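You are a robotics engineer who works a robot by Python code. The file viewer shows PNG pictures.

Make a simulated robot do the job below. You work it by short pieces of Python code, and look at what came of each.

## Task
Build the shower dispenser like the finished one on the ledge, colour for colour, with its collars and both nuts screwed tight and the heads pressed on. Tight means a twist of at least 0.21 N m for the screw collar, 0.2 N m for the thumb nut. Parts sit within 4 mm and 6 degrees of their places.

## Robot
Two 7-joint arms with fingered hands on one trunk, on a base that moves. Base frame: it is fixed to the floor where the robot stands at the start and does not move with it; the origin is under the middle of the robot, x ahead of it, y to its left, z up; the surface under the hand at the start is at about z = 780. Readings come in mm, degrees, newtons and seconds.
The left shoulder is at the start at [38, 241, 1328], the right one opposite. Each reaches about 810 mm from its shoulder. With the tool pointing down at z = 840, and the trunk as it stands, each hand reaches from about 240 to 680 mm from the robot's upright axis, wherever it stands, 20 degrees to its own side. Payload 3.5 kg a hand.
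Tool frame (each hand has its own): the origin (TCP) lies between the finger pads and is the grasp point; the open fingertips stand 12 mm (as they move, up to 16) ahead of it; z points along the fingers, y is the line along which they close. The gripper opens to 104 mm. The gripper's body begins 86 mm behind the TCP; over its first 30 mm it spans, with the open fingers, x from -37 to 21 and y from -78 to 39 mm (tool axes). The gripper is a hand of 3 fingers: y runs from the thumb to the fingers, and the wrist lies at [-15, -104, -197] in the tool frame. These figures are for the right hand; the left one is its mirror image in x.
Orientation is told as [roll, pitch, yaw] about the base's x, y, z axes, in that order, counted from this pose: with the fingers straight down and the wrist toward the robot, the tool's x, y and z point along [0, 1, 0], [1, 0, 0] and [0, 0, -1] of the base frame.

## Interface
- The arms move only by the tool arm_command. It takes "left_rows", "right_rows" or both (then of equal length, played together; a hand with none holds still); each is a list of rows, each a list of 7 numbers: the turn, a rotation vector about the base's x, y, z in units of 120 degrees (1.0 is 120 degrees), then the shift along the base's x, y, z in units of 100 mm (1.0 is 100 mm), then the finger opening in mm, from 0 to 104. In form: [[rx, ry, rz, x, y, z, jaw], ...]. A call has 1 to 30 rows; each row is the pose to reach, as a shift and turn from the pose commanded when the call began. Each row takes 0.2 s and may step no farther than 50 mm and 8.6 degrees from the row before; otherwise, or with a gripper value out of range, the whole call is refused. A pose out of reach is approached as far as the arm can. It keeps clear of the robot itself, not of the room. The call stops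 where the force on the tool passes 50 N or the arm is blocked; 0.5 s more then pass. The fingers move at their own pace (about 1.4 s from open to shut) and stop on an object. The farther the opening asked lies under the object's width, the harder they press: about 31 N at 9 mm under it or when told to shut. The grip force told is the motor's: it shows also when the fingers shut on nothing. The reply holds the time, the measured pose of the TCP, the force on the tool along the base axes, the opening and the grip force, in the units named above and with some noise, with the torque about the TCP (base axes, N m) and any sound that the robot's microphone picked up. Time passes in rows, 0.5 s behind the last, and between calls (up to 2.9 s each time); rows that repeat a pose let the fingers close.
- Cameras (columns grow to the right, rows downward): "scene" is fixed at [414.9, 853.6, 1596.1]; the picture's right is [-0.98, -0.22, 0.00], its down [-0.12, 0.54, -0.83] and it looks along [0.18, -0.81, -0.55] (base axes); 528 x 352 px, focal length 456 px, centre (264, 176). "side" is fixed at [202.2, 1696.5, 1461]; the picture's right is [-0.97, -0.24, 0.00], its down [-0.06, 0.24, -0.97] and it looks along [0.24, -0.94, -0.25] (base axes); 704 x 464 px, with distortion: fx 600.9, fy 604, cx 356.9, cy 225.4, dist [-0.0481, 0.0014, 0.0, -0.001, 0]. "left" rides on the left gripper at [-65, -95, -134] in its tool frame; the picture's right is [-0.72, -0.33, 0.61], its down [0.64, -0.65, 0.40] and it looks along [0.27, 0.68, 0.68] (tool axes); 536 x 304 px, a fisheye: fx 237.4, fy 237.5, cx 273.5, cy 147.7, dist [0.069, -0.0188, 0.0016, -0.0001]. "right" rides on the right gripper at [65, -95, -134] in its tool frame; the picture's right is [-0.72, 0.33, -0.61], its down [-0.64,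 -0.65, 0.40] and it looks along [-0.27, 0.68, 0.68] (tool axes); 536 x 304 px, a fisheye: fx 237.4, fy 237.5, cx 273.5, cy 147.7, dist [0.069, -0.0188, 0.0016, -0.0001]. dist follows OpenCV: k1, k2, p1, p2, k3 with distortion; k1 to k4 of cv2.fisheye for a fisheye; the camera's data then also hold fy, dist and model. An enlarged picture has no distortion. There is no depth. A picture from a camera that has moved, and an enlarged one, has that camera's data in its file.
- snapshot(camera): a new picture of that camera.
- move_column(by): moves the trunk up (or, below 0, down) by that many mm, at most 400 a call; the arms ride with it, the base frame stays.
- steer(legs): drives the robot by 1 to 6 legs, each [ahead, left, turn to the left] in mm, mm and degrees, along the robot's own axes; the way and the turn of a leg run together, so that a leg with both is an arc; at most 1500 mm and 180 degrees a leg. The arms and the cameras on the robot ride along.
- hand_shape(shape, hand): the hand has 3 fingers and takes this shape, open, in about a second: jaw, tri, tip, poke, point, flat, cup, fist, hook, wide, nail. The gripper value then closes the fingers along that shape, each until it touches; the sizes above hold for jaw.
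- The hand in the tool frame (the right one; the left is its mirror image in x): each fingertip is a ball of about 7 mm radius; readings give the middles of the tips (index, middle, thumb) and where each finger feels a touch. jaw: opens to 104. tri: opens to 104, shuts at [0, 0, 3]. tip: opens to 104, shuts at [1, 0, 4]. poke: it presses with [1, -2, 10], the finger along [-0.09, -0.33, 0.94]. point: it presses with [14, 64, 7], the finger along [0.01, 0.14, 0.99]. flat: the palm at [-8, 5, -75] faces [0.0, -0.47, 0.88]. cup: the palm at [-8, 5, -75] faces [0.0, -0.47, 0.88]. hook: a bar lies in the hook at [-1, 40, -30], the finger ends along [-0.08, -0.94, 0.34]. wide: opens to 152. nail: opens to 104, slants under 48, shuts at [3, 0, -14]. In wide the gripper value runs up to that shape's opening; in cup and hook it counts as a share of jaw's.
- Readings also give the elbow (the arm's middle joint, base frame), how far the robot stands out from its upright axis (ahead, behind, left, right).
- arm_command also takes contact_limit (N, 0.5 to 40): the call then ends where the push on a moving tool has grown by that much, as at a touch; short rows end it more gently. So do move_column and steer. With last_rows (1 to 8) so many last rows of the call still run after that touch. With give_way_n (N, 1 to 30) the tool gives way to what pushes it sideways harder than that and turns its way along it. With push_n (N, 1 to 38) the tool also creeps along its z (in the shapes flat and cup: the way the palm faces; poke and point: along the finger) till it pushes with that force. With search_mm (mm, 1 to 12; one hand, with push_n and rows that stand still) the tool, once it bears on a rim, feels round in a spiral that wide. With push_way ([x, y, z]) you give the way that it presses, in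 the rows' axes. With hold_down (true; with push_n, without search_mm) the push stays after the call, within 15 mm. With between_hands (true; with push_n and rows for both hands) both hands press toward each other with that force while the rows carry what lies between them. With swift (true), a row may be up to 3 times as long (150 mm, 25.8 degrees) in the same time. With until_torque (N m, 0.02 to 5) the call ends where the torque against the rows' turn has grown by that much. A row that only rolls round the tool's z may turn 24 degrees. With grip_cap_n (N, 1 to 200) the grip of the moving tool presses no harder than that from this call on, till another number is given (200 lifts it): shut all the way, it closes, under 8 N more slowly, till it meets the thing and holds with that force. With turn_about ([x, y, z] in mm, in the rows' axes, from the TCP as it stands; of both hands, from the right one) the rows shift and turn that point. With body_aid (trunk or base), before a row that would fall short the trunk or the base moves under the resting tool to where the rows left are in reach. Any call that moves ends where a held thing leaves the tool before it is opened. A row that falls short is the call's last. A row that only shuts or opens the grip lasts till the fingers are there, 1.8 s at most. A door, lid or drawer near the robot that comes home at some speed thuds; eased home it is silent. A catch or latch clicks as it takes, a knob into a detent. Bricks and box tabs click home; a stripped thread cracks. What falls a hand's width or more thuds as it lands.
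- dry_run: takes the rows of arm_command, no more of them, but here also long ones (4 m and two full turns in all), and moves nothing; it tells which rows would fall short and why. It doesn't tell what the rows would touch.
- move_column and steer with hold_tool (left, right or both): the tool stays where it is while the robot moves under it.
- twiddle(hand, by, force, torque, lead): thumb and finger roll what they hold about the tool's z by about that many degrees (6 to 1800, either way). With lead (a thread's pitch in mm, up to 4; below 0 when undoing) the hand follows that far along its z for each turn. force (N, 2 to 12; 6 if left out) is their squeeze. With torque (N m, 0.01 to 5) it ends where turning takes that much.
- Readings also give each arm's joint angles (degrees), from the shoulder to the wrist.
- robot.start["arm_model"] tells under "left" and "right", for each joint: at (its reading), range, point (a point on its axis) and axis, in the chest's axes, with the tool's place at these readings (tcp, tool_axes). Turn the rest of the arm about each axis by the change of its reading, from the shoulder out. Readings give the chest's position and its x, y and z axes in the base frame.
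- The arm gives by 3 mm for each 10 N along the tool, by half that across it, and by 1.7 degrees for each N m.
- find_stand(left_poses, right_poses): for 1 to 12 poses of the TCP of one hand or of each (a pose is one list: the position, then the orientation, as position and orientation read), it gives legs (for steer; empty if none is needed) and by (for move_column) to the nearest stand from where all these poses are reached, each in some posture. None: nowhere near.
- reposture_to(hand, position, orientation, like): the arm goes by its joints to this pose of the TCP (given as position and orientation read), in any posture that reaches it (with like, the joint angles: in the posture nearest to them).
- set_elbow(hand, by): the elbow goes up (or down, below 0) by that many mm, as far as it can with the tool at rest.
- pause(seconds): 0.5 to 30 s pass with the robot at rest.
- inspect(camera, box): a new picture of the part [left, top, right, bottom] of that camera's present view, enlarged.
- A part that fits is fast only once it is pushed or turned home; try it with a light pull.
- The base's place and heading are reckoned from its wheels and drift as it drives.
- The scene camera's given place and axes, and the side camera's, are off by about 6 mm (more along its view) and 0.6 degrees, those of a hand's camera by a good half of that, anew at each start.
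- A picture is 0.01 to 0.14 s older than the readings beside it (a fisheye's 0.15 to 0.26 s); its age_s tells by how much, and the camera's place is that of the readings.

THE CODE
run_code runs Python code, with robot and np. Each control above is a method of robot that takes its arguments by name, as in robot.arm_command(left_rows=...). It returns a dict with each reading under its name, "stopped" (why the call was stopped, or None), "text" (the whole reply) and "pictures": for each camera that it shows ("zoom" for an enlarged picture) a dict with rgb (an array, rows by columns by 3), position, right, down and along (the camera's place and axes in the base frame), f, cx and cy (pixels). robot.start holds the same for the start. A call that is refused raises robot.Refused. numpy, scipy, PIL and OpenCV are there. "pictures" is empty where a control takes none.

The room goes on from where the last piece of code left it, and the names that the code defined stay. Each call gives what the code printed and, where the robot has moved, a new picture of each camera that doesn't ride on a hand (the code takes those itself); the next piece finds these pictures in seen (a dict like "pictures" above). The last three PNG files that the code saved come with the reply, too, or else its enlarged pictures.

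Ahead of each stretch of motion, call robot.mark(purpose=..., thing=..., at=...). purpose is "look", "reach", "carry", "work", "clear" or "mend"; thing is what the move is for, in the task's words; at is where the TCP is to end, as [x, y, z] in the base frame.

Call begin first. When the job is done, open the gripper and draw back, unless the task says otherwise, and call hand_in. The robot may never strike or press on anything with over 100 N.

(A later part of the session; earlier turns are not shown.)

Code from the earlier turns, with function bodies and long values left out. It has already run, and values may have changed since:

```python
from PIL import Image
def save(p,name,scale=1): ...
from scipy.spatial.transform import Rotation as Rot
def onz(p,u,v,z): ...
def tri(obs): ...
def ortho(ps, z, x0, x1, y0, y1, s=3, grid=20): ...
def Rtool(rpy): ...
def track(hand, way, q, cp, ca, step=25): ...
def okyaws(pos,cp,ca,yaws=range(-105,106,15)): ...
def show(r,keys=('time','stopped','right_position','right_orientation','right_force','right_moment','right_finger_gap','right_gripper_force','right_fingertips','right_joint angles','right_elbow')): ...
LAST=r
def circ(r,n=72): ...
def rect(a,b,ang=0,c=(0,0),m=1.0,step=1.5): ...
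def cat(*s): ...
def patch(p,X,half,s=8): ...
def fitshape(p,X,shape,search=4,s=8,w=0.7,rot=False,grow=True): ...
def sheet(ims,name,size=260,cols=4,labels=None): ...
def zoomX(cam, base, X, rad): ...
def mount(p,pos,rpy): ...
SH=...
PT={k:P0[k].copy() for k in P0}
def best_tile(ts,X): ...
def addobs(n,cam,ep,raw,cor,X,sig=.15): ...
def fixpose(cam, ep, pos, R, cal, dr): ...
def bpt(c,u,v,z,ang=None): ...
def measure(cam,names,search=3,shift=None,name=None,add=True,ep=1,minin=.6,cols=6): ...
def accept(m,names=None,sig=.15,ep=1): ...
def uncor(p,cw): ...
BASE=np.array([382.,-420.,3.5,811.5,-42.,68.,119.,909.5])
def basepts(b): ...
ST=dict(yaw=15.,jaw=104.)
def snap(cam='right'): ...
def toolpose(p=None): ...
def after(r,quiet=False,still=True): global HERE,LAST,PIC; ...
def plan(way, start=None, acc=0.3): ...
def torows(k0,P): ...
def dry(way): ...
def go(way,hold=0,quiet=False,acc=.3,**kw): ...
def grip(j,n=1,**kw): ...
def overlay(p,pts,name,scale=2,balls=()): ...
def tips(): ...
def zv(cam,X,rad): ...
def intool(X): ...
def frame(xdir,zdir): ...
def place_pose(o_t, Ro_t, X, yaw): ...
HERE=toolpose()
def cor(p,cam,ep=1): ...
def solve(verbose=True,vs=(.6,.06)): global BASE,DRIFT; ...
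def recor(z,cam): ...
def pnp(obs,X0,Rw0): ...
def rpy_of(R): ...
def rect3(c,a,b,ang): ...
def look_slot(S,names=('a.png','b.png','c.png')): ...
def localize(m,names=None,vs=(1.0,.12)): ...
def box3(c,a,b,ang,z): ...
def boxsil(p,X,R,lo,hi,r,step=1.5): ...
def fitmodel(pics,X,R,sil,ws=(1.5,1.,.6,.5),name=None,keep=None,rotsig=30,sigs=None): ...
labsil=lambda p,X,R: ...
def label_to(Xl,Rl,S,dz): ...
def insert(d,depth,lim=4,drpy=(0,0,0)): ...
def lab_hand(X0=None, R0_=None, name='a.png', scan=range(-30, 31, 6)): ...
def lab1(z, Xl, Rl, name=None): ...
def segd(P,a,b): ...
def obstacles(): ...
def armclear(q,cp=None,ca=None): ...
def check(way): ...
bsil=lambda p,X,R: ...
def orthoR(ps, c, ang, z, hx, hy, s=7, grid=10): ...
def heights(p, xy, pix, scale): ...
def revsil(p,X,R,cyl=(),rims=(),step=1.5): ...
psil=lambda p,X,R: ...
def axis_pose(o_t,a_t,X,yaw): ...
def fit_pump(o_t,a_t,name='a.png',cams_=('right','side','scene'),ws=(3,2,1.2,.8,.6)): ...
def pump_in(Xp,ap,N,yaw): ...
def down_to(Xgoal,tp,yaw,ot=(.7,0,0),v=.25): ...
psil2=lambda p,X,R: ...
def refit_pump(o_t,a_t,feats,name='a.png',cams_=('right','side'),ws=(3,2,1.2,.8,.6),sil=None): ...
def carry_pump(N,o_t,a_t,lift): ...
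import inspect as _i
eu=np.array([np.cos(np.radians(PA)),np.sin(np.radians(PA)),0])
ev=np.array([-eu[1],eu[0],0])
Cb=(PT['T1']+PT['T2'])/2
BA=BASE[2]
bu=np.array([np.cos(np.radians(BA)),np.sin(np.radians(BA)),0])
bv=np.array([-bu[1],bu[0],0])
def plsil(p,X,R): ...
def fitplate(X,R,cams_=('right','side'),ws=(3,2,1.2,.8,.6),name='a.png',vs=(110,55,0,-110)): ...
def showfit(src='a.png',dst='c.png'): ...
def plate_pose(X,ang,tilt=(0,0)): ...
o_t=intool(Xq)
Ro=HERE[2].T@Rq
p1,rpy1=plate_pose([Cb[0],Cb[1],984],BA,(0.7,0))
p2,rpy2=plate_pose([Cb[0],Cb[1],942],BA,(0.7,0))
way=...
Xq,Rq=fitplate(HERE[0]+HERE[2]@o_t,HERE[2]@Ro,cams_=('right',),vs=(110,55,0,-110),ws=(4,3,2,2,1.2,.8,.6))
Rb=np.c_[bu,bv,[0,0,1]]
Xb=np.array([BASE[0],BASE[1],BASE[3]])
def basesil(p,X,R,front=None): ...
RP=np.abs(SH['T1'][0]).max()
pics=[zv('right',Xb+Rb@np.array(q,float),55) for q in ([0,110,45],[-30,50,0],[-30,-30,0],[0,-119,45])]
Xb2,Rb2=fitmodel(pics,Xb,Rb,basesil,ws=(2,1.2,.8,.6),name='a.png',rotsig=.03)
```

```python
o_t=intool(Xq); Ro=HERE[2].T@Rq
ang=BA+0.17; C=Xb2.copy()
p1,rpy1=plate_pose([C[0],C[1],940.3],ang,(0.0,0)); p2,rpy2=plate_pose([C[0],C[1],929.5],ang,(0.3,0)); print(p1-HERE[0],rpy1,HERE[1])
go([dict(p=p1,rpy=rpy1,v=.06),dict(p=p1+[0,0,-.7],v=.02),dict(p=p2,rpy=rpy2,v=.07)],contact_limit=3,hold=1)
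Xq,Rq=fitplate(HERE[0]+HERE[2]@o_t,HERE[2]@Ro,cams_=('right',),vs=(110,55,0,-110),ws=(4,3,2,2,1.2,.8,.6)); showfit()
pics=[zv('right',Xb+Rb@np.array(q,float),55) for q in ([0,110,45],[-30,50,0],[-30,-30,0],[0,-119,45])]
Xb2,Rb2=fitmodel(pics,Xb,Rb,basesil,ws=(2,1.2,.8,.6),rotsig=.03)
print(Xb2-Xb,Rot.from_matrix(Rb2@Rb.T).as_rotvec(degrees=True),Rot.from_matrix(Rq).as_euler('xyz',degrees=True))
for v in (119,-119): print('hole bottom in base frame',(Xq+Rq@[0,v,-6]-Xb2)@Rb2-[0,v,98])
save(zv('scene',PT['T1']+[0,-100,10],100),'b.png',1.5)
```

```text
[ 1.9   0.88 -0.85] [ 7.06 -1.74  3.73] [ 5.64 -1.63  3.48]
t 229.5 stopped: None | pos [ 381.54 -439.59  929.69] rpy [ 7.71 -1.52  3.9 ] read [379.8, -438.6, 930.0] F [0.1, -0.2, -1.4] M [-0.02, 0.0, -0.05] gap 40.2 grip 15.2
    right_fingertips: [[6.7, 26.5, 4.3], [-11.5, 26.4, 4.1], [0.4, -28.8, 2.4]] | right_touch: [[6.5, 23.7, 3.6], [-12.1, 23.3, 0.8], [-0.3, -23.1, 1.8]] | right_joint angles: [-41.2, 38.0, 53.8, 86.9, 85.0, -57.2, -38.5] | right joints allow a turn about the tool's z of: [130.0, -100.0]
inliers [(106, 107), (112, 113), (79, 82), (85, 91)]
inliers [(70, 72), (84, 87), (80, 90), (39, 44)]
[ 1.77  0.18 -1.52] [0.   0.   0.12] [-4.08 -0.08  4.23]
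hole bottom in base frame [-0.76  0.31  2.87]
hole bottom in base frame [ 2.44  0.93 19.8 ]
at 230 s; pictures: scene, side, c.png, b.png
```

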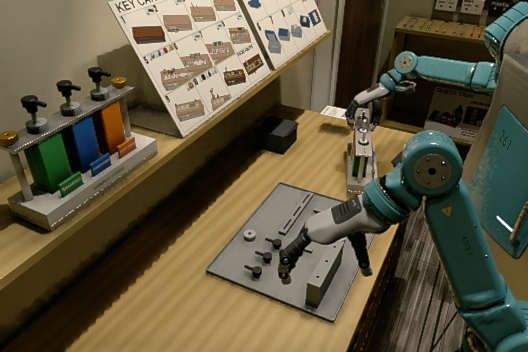

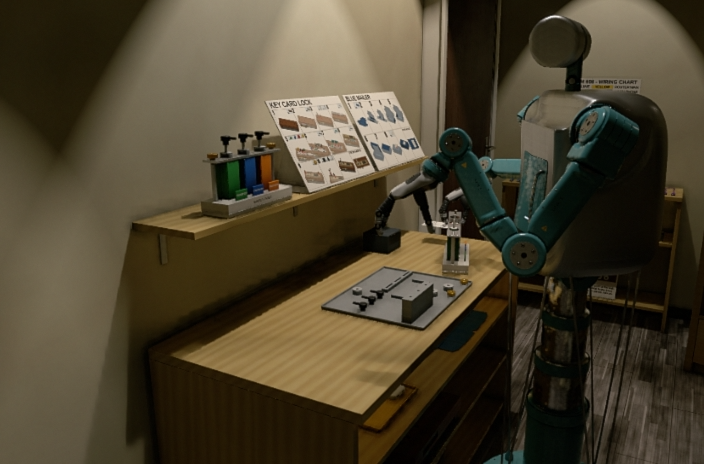

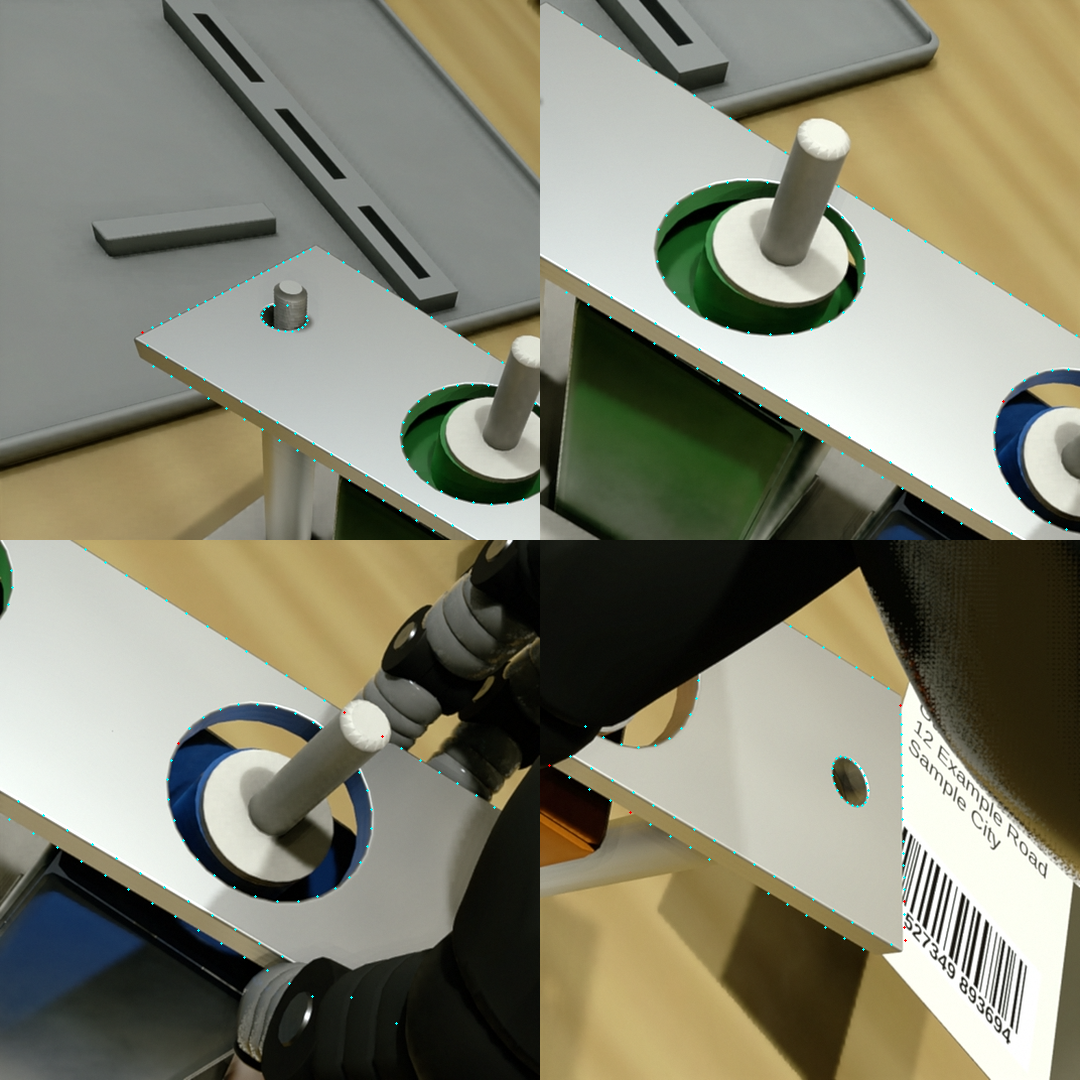

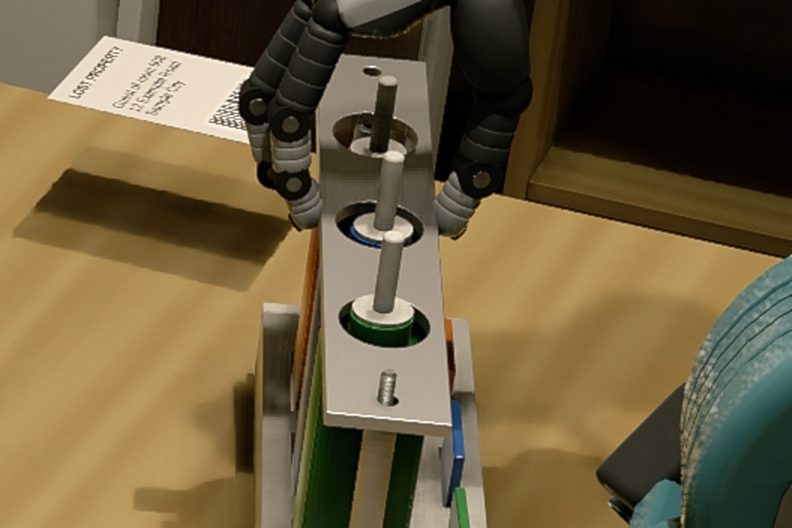

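```python
def platecheck(show=True):
    global Xq,Rq,Xb2,Rb2
    Xq,Rq=fitplate(HERE[0]+HERE[2]@o_t,HERE[2]@Ro,cams_=('right',),vs=(110,55,0,-110),ws=(4,3,2,2,1.2,.8,.6)); showfit()
    pics=[zv('right',Xb+Rb@np.array(q,float),55) for q in ([0,110,45],[-30,50,0],[-30,-30,0],[0,-119,45])]
    Xb2,Rb2=fitmodel(pics,Xb,Rb,basesil,ws=(2,1.2,.8,.6),rotsig=.03)
    print(Xb2-Xb,Rot.from_matrix(Rb2@Rb.T).as_rotvec(degrees=True),Rot.from_matrix(Rq).as_euler('xyz',degrees=True))
    for v in (119,-119): print('hole bottom in base frame',(Xq+Rq@[0,v,-6]-Xb2)@Rb2-[0,v,98])
    save(zv('scene',PT['T1']+[0,-130,10],90),'b.png',1.5)
o_t=intool(Xq); Ro=HERE[2].T@Rq
go([dict(p=HERE[0]-1.3*bu-.6*bv+[0,0,-.3],rpy=HERE[1]+[0,0,-.6],v=.03)],hold=2)
platecheck()
```

```text
t 230.6 stopped: None | pos [ 378.73 -439.53  929.69] rpy [ 7.67 -1.38  3.32] read [379.6, -439.5, 929.5] F [0.0, 0.8, -0.9] M [0.0, -0.02, -0.02] gap 40.1 grip 14.9
    right_mean force: [0.41, 0.16, -1.51] | right_fingertips: [[6.7, 26.5, 4.3], [-11.5, 26.4, 4.1], [0.4, -28.8, 2.4]] | right_touch: [[6.5, 22.5, 4.1], [-11.2, 22.3, 1.7], [-0.3, -23.0, 3.1]] | right_joint angles: [-41.5, 37.7, 54.0, 87.4, 84.6, -57.0, -37.8] | right joints allow a turn about the tool's z of: [200.0, -100.0]
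inliers [(107, 112), (113, 114), (79, 80), (83, 89)]
inliers [(60, 63), (82, 89), (75, 87), (40, 43)]
[ 0.25  0.38 -1.76] [0.   0.01 0.18] [-5.08 -0.4   3.75]
hole bottom in base frame [-0.59  0.21  1.06]
hole bottom in base frame [ 0.25  1.14 22.15]
at 231 s; pictures: scene, side, c.png, b.png
```

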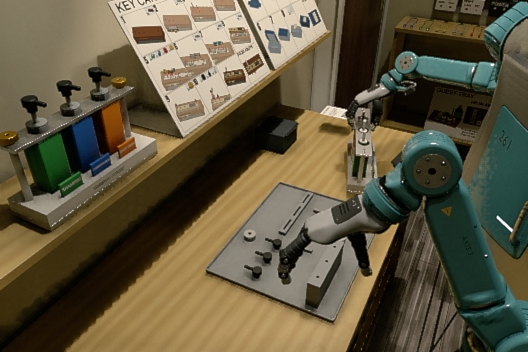

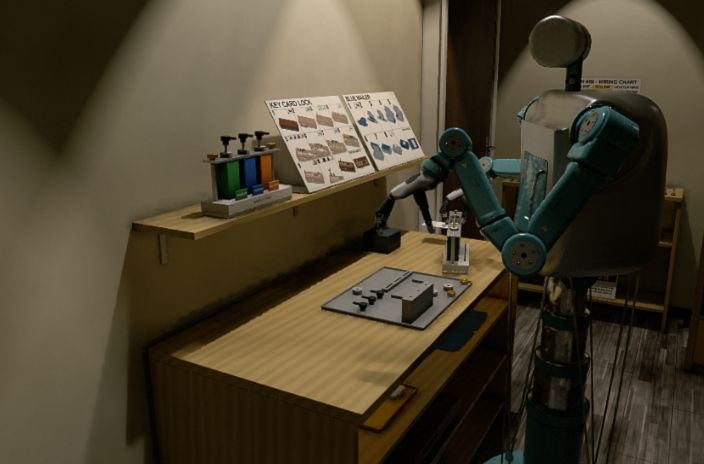

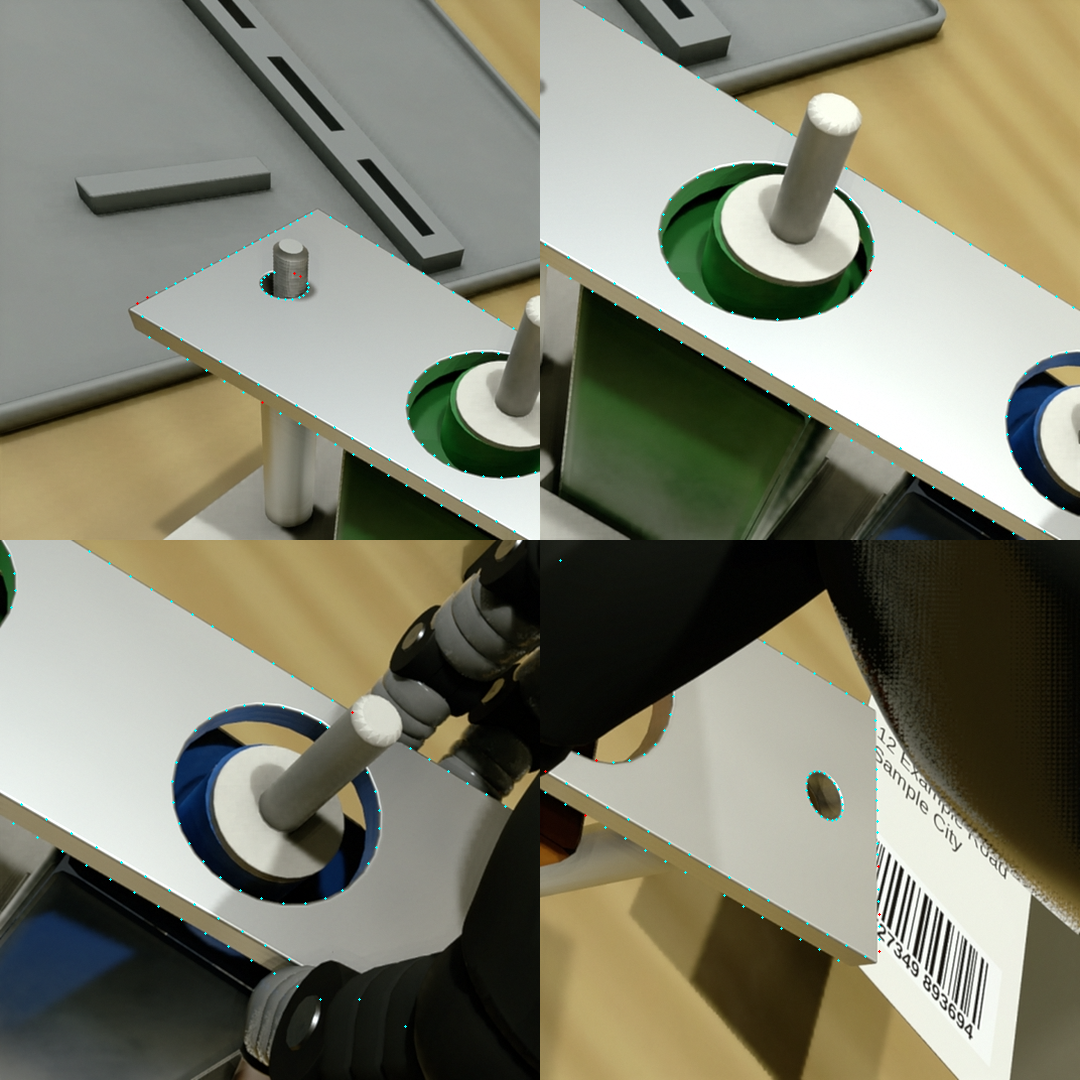

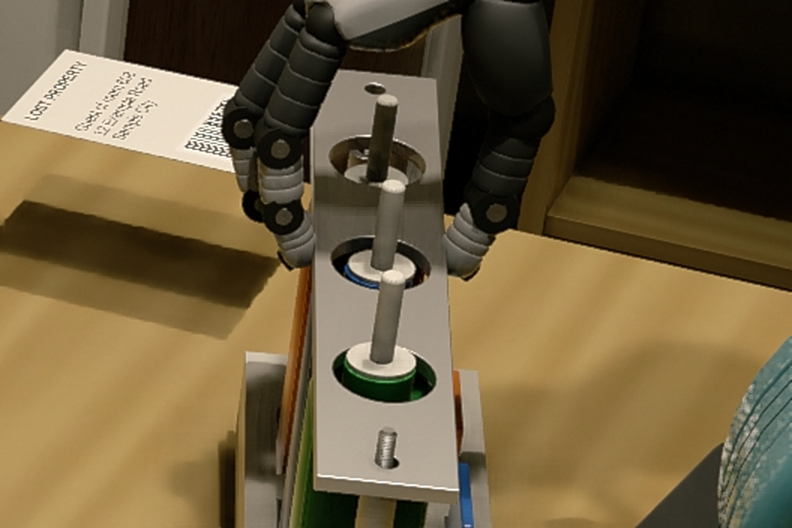

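```python
o_t=intool(Xq); Ro=HERE[2].T@Rq
go([dict(p=HERE[0]-.3*bv+[0,0,-15],rpy=HERE[1]+[1.5,0,0],v=.05)],contact_limit=3.5)
Ro=HERE[2].T@Rb
platecheck()
```

```text
t 232.8 stopped: stopped in row 7 (right hand): the force on the tool changed by as much as was asked; the commanded pose now lies on the row's line, as far along as the tool got | pos [ 379.66 -440.72  918.93] rpy [ 8.81 -1.92  3.73] read [379.8, -441.9, 918.6] F [-0.2, -0.1, 0.9] M [0.0, 0.04, -0.03] gap 39.0 grip 15.0
    right_fingertips: [[6.7, 26.5, 4.3], [-10.7, 27.5, 3.5], [0.4, -28.8, 2.4]] | right_touch: [[7.6, 23.2, 4.2], [-10.7, 22.6, 1.6], [-0.3, -22.9, 3.6]] | right_joint angles: [-39.5, 37.6, 52.8, 83.9, 86.3, -57.1, -41.1] | right joints allow a turn about the tool's z of: [130.0, -70.0] | stopped in row 7 (right hand): the force on the tool changed by as much as was asked; the commanded pose now lies on the row's line, as far along as the tool got
inliers [(107, 111), (103, 107), (78, 82), (86, 93)]
inliers [(68, 69), (84, 86), (79, 90), (34, 37)]
[1.22 0.08 0.16] [0.   0.   0.23] [-0.17 -0.47  3.87]
hole bottom in base frame [-0.78  0.22  0.04]
hole bottom in base frame [0.45 0.22 0.74]
at 233 s; pictures: scene, side, c.png, b.png
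```

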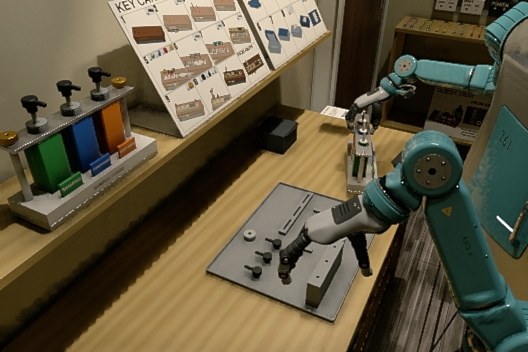

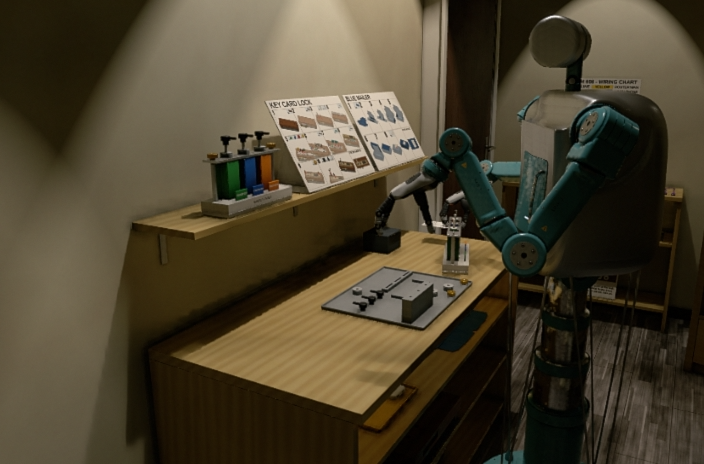

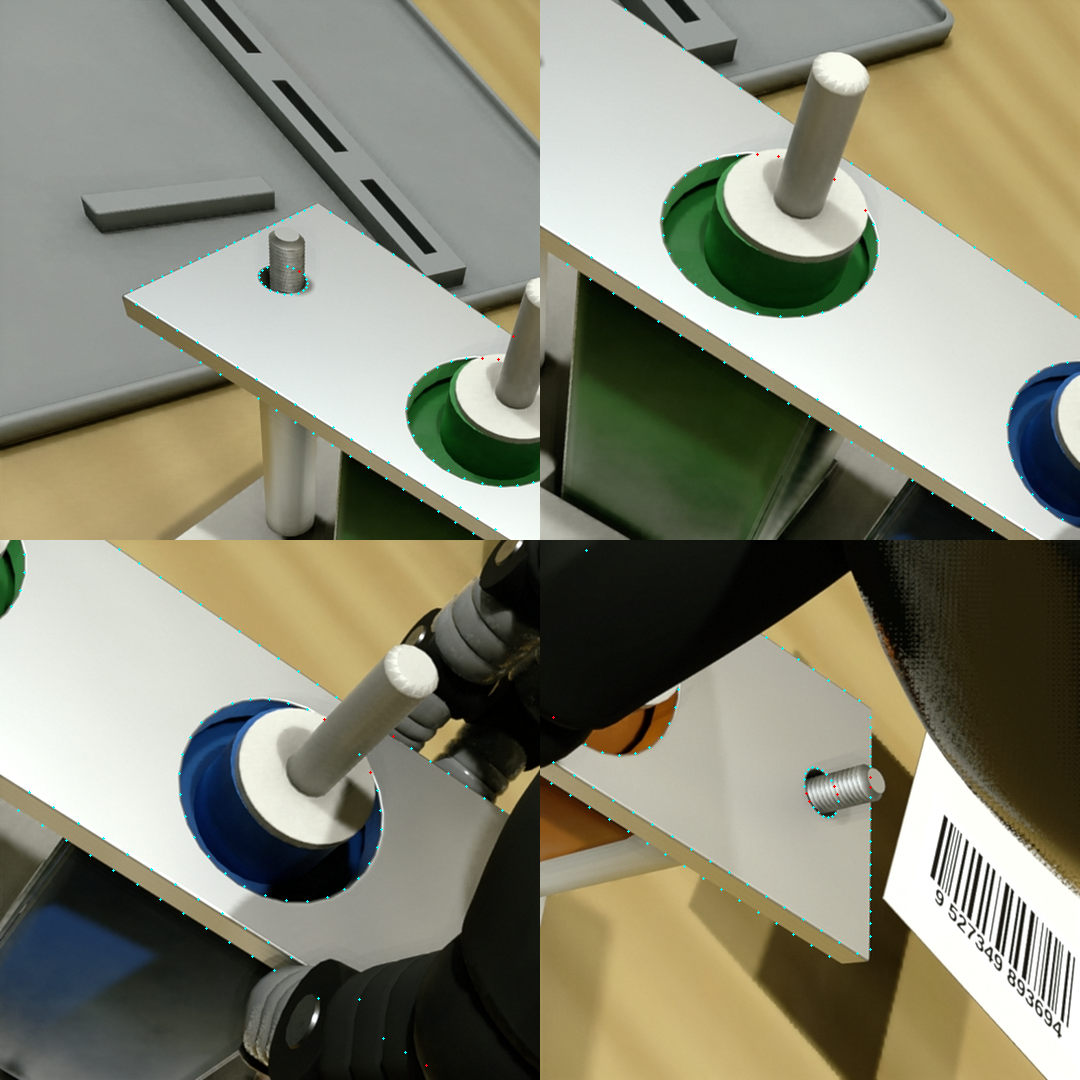

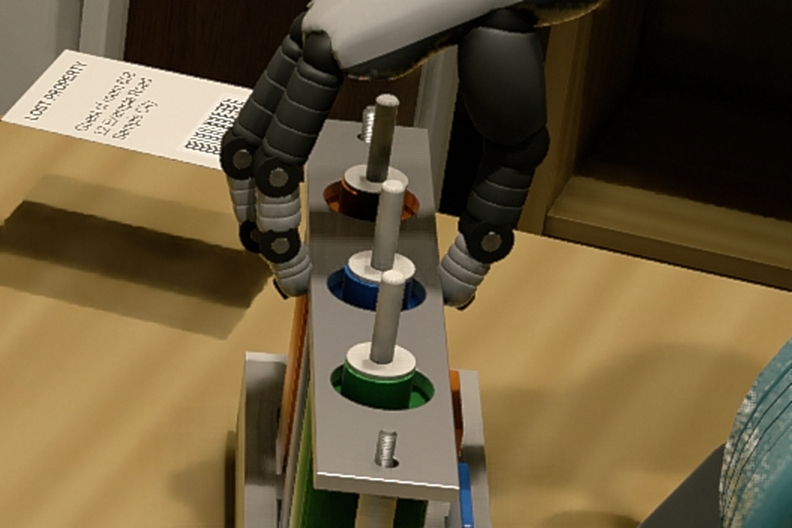

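```python
cp=np.array(LAST['chest position']); ca=np.array(LAST['chest axes'])
print('yaw -105..105 step 15')
for k,z in (('n1',797),('n2',797),('cA',797),('cB',797),('cC',797),('d1',801),('d2',801),('d3',801),('T1',935),('T2',935),('N1',935),('N2',935),('N3',935),('N1',975),('N2',975),('N3',975)):
    print(k,z,okyaws([*PT[k][:2],z],cp,ca))
ps=[zv('right',np.array([350,-125,790]),120)]
ortho(ps,787,270,450,-240,-20,s=4).save('a.png')
save(zv('side',np.array([350,-125,790]),70),'b.png',1.5)
```

```text
yaw -105..105 step 15
n1 797 ###############
n2 797 ###############
cA 797 ....########...
cB 797 ###############
cC 797 ###############
d1 801 ....#########..
d2 801 ...###########.
d3 801 .#############.
T1 935 ###############
T2 935 ##########.....
N1 935 ###############
N2 935 ###############
N3 935 #############..
N1 975 ###############
N2 975 ###############
N3 975 ##############.
at 233 s; pictures: a.png, b.png
```

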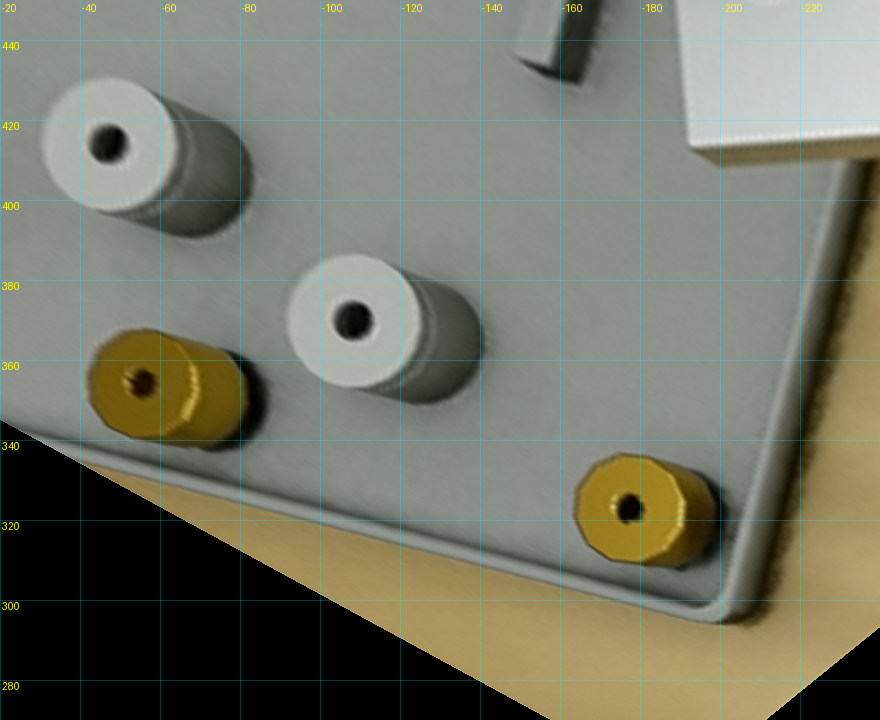

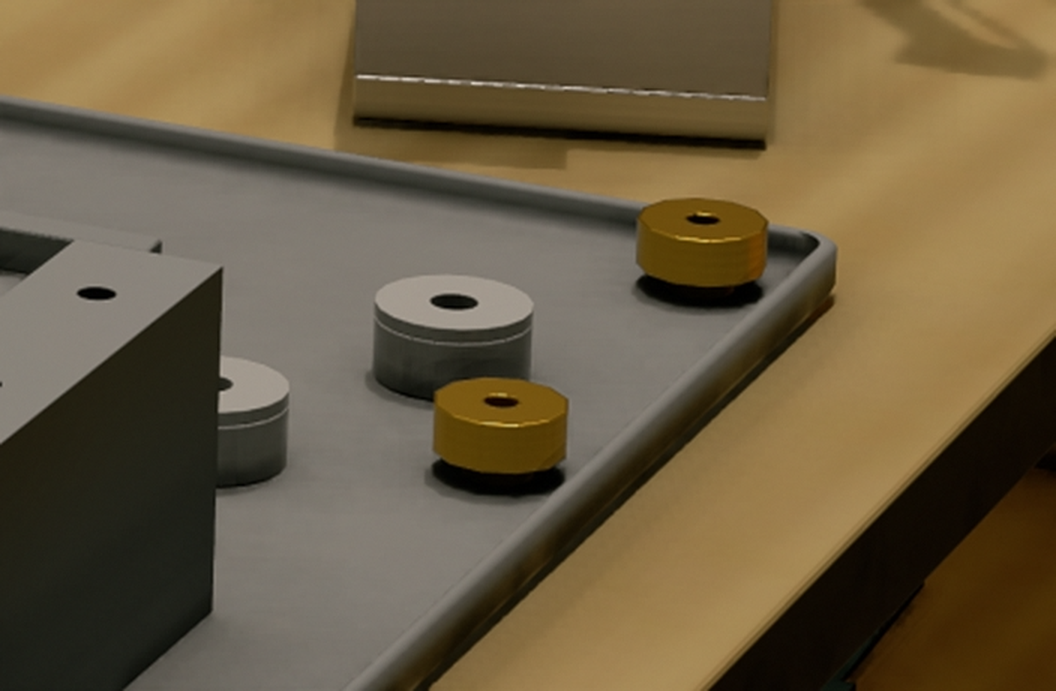

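```python
Xc=np.array([298,-201,787.])
pa=zv('right',Xc+[12,8,0],30); pb=zv('side',Xc+[12,8,0],26); pc=zv('scene',Xc+[12,8,0],30)
ev_=ev; 
def rimlines(z): 
    c=np.array([297.5,-201,z]); return [[c+ev*60,c,c+eu*60]]
ims=[np.array(overlay(p,rimlines(787),None,540/p['rgb'].shape[0])) for p in (pa,pb)]
Image.fromarray(np.hstack(ims)).save('a.png'); print([p['rgb'].shape for p in (pa,pb)])
```

```text
[(536, 536, 3), (461, 704, 3)]
at 233 s; pictures: a.png
```

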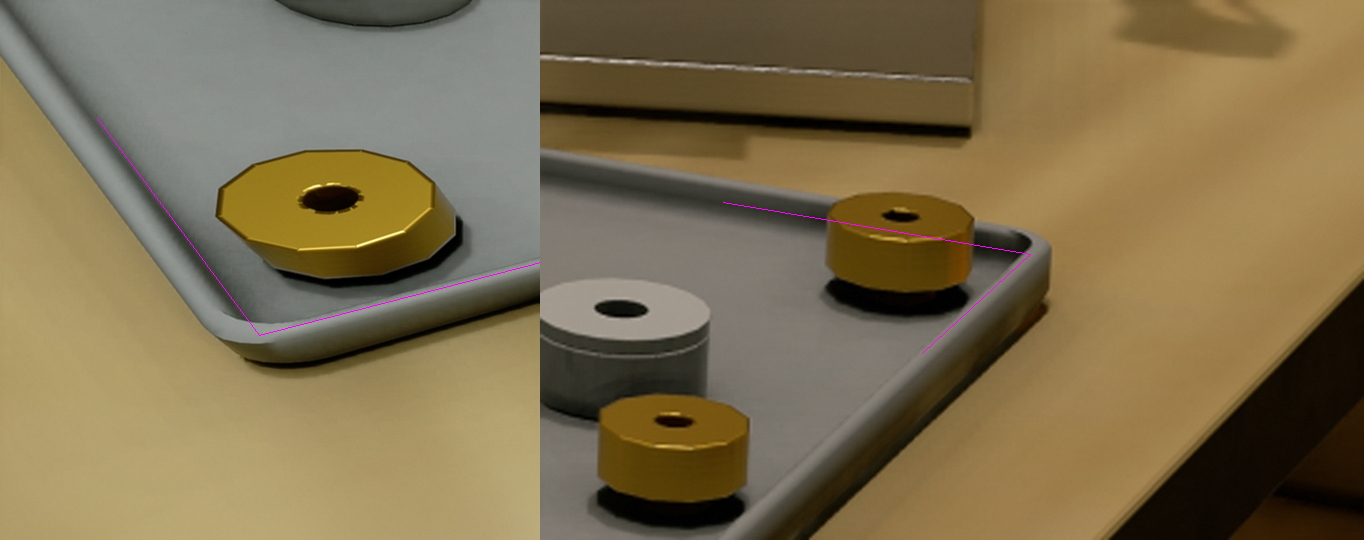

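```python
ka=540/536; kb=540/461
print('corner',tri([(pa,243/ka,334/ka),(pb,(1030-540)/kb,232/kb)]))
print('nut top',tri([(pa,331/ka,199/ka),(pb,(901-540)/kb,215/kb)]))
for zz in (788,790):
    print(zz,[onz(pa,u/ka,v/ka,zz) for u,v in ((60,85),(190,272),(400,298),(530,262))],[onz(pb,(u-540)/kb,v/kb,zz) for u,v in ((600,160),(800,193),(1000,283),(800,478))])
```

```text
corner (array([ 296.95, -202.13,  790.94]), array([0.8, 0.8]))
nut top (array([ 320.71, -186.66,  797.8 ]), array([0.2, 0.2]))
788 [array([ 313.97, -134.1 ,  788.  ]), array([ 300.05, -183.37,  788.  ]), array([ 314.59, -205.91,  788.  ]), array([ 332.97, -210.17,  788.  ])] [array([ 380.22, -232.1 ,  788.  ]), array([ 341.68, -222.3 ,  788.  ]), array([ 301.72, -181.28,  788.  ]), array([328.9 , -72.34, 788.  ])]
790 [array([ 313.68, -136.09,  790.  ]), array([ 299.86, -184.99,  790.  ]), array([ 314.3 , -207.37,  790.  ]), array([ 332.54, -211.6 ,  790.  ])] [array([ 379.7 , -226.36,  790.  ]), array([ 341.28, -216.59,  790.  ]), array([ 301.43, -175.69,  790.  ]), array([328.53, -67.08, 790.  ])]
at 233 s; pictures: none, as the robot has not moved
```

```python
robot.mark(purpose='clear',thing='top plate',at=[380,-441,985])
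grip(58,1)
n=PT['n2']
way=[dict(d=[0,0,60],rpy=[4,-1,4],v=.45,r=12),dict(p=[372,-300,985],yaw=15,r=50),dict(p=[n[0]+6,n[1]-2,935],yaw=30,r=40),dict(p=[n[0]+2,n[1]+1,838],yaw=30,v=.7)]
if check(way):
    robot.mark(purpose='reach',thing='thumb nut',at=[float(n[0]),float(n[1]),798.])
    go(way,quiet=True)
    r=robot.hand_shape(shape='tip',hand='right'); ST['jaw']=104.; after(r)
    m=measure('right',['n2','n1','cC','cB'],search=3,name='b.png'); tp,Rt=localize(m)
    save(PIC,'a.png',2)
```

```text
t 233.9 stopped: None | pos [ 379.64 -440.76  918.57] rpy [ 8.78 -1.93  3.8 ] read [379.7, -441.9, 918.3] F [0.8, -0.1, -0.1] M [0.0, 0.0, 0.02] gap 57.2 grip 0.1
    right_mean force: [0.24, 0.01, 0.56] | right_fingertips: [[6.1, 36.7, 4.0], [-10.6, 37.2, 4.9], [-0.7, -36.7, 2.6]] | right_joint angles: [-39.5, 37.6, 52.8, 83.9, 86.3, -57.1, -41.3] | right joints allow a turn about the tool's z of: [130.0, -70.0]
14 rows; arm clearance 122, lowest elbow 1132; every row is in reach
t 238.0 stopped: None | pos [ 322.12 -185.84  837.09] rpy [-0.08  0.27 29.61] read [322.3, -184.9, 836.4] F [-0.6, 0.6, 0.5] M [-0.02, -0.01, -0.02] gap 99.5 grip 0.1
    right_fingertips: [[0.0, 59.0, 1.9], [-8.7, -4.1, -42.4], [0.5, -59.2, 2.4]] | right_joint angles: [-44.1, 20.0, 21.7, 117.7, 50.0, -44.2, -33.7]
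right n2 0.82 g0.31 a0.0 [ 0.66 -0.15  0.  ]
right n1 0.83 g0.25 a-0.0 [0.52 0.74 0.  ]
right cC 0.96 g0.00 a0.0 [0.83 0.57 0.  ]
right cB 1.00 g-0.00 a0.0 [0.73 0.8  0.  ]
true TCP minus told [ 0.15 -0.07 -1.15] turn [ 0.05  0.   -0.1 ] res 0.09034825206163077
at 238 s; pictures: scene, side, b.png, a.png
```

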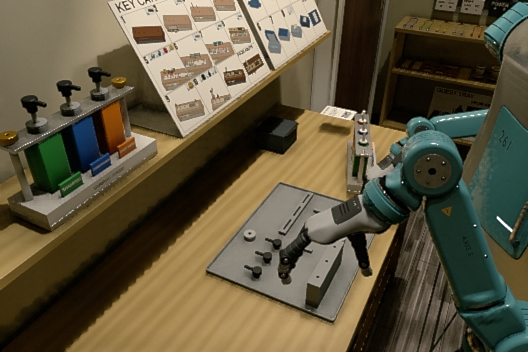

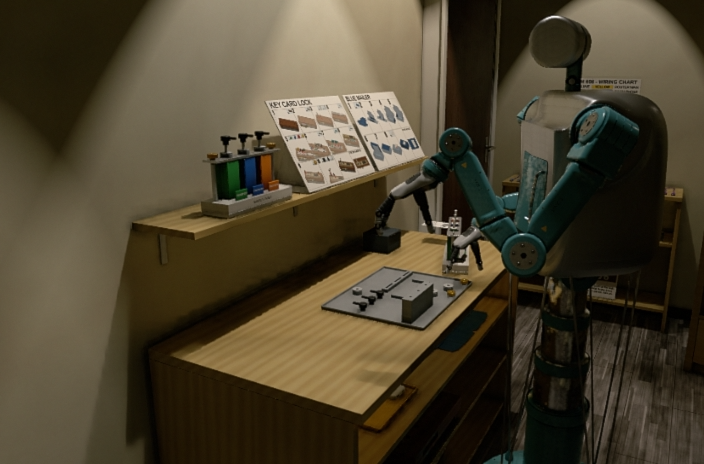

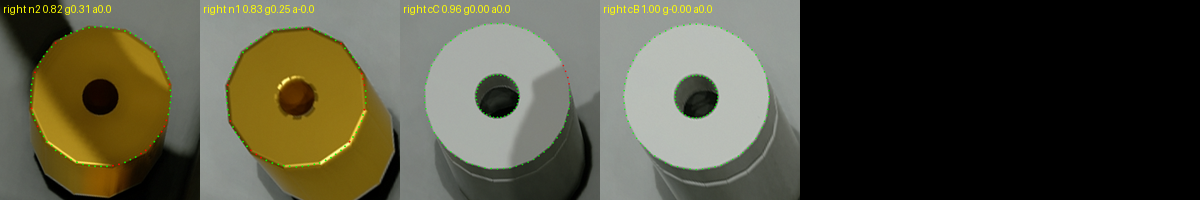

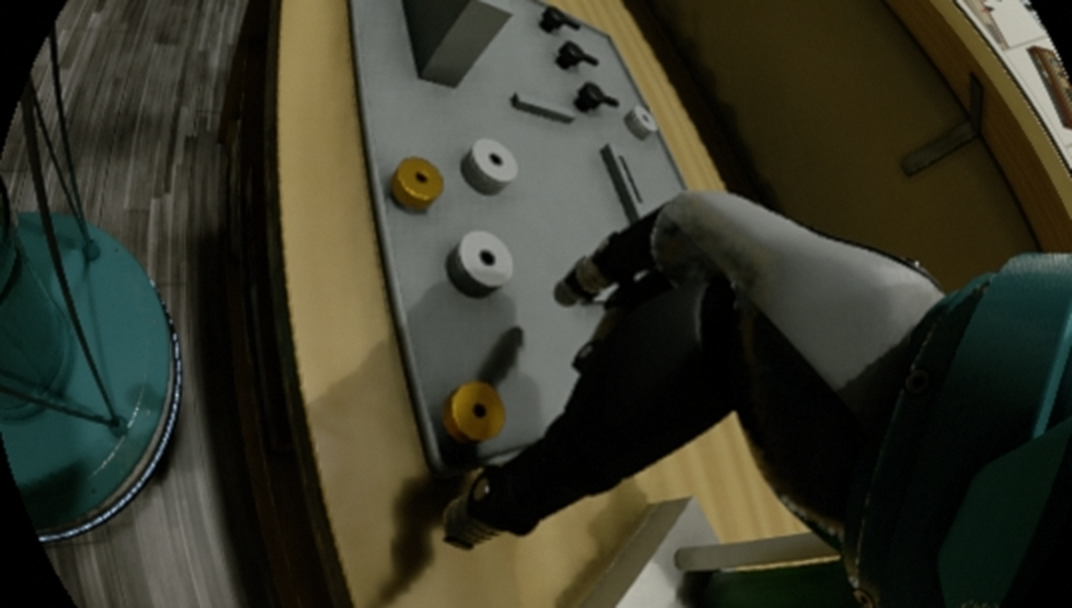

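```python
Ry=Rtool([0,0,30]); n=PT['n2']
goal=np.array([n[0],n[1],799.0])+Ry@np.array([-.3,2.3,0]); p=HERE[0]+(goal-tp)
go([dict(p=p+[0,0,13],yaw=30,jaw=33,v=.55)],hold=2,quiet=True)
go([dict(p=p,yaw=30,v=.1)],contact_limit=2.5)
m=measure('right',['n1','cC','cB'],search=3); tp,Rt=localize(m)
T=tp+np.array(LAST['right_fingertips'])@Rt.T
print('tips rel nut',[((t-n)@Ry).round(1) for t in T], 'tp',tp)
z=zv('right',n,35); overlay(z,[],'a.png',1.5,[(t,7) for t in T]); z=zv('side',n,35); overlay(z,[],'b.png',1.5,[(t,7) for t in T])
```

```text
t 242.5 stopped: stopped in row 3 (right hand): the force on the tool changed by as much as was asked; the commanded pose now lies on the row's line, as far along as the tool got | pos [ 322.28 -186.83  805.41] rpy [-0.16 -0.18 29.89] read [322.1, -185.9, 805.3] F [-1.2, -0.1, 0.7] M [-0.01, 0.0, 0.04] gap 30.9 grip 0.0
    right_fingertips: [[0.6, 23.6, 3.7], [-9.0, -4.1, -47.1], [0.1, -24.6, 2.2]] | right_touch: [-, -, [3.7, -27.9, 11.9]] | right_joint angles: [-42.0, 20.4, 18.5, 110.7, 51.9, -39.3, -38.0] | right joints allow a turn about the tool's z of: [30.0, -260.0] | stopped in row 3 (right hand): the force on the tool changed by as much as was asked; the commanded pose now lies on the row's line, as far along as the tool got
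right n1 0.82 g0.20 a0.0 [-0.34 -0.37  0.  ]
right cC 1.00 g-0.00 a-0.0 [-0.02 -0.25  0.  ]
right cB 0.96 g0.01 a0.0 [-0.15 -0.2   0.  ]
true TCP minus told [ 0.13  0.31 -0.09] turn [ 0.04  0.02 -0.03] res 0.09023064569556993
tips rel nut [array([-0.2, 25.2, -4.1]), array([ -9.6,  -2.7, -54.9]), array([ -0.6, -23. ,  -5.5])] tp [ 322.41 -186.52  805.33]
at 242 s; pictures: scene, side, a.png, b.png
```

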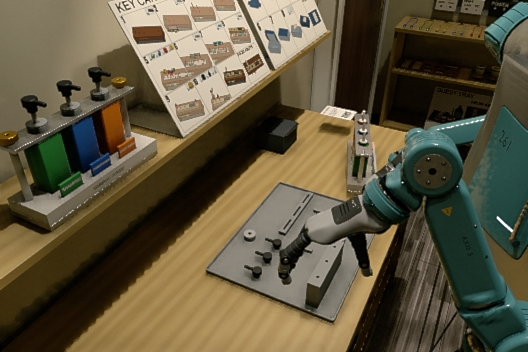

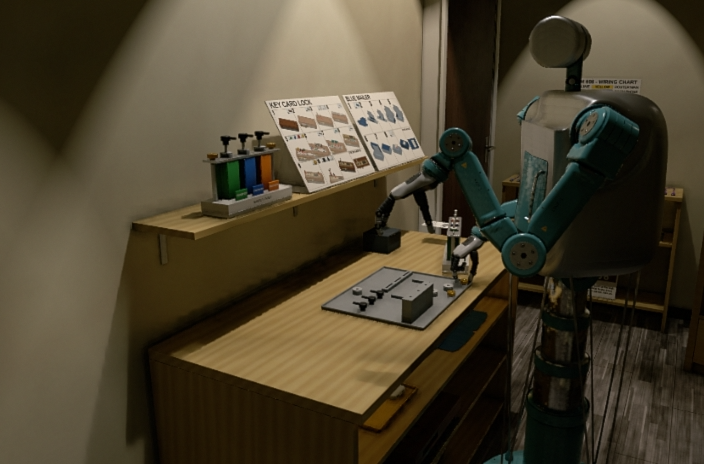

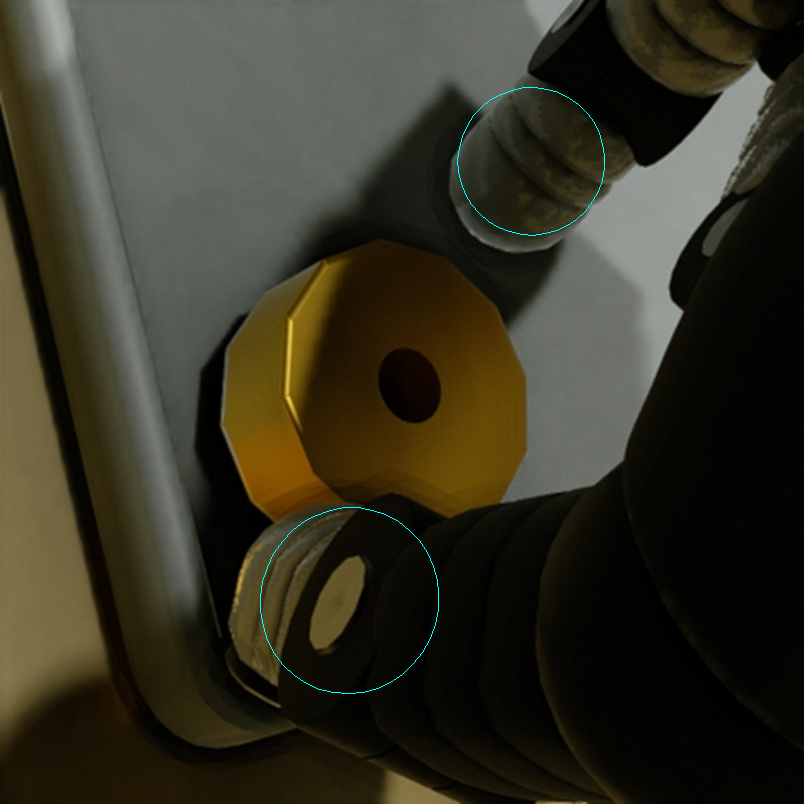

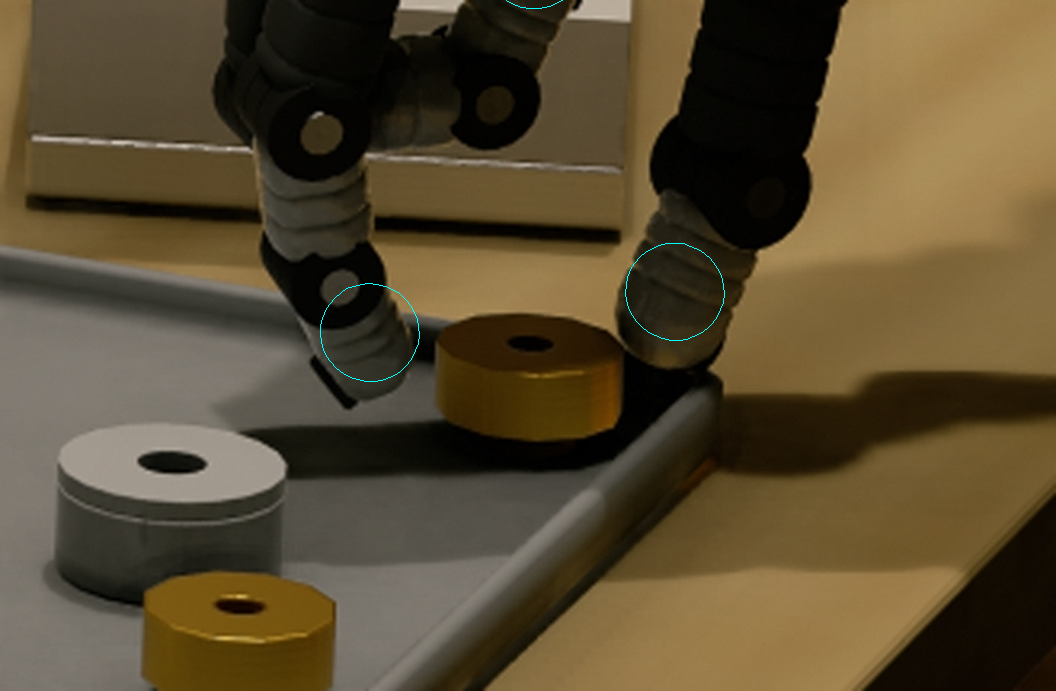

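```python
ey=Ry[:,1]; p=HERE[0].copy()
go([dict(p=p+4.2*ey+[0,0,.2],jaw=32,v=.07,r=1.5),dict(p=p+8*ey+[0,0,-6.8],jaw=27,v=.06)],contact_limit=2.5,grip_cap_n=6)
m=measure('right',['n1','cC','cB'],search=3); tp,Rt=localize(m)
T=tp+np.array(LAST['right_fingertips'])@Rt.T
print('tips rel nut',[((t-n)@Ry).round(1) for t in T], 'tp',tp)
z=zv('right',n+6*ey,35); overlay(z,[],'a.png',1.5,[(t,7) for t in T]); z=zv('side',n+6*ey,35); overlay(z,[],'b.png',1.5,[(t,7) for t in T])
```

```text
t 244.2 stopped: None | pos [ 329.93 -181.63  798.75] rpy [-0.01 -0.2  29.92] read [329.9, -181.3, 797.4] F [-0.1, -0.8, 0.7] M [0.04, -0.01, 0.02] gap 27.0 grip 0.0
    right_fingertips: [[-0.2, 21.1, 4.1], [-9.0, -4.1, -47.1], [-0.6, -21.9, 3.2]] | right_touch: [[2.5, 23.0, 11.9], -, -] | right_joint angles: [-39.8, 20.4, 17.3, 108.8, 51.0, -39.1, -37.9] | right joints allow a turn about the tool's z of: [30.0, -260.0]
right n1 0.83 g0.25 a0.0 [0.72 1.63 0.  ]
right cC 1.00 g0.00 a0.0 [0.94 1.49 0.  ]
right cB 1.00 g0.02 a0.0 [0.94 1.68 0.  ]
true TCP minus told [-0.3  -1.21 -0.52] turn [-0.    0.01 -0.04] res 0.05721013635809413
tips rel nut [array([-1.4, 30.8,  3.4]), array([-10.1,   5.4, -47.8]), array([ -1.7, -12.2,   2.6])] tp [ 329.63 -182.84  798.22]
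at 244 s; pictures: scene, side, a.png, b.png
```

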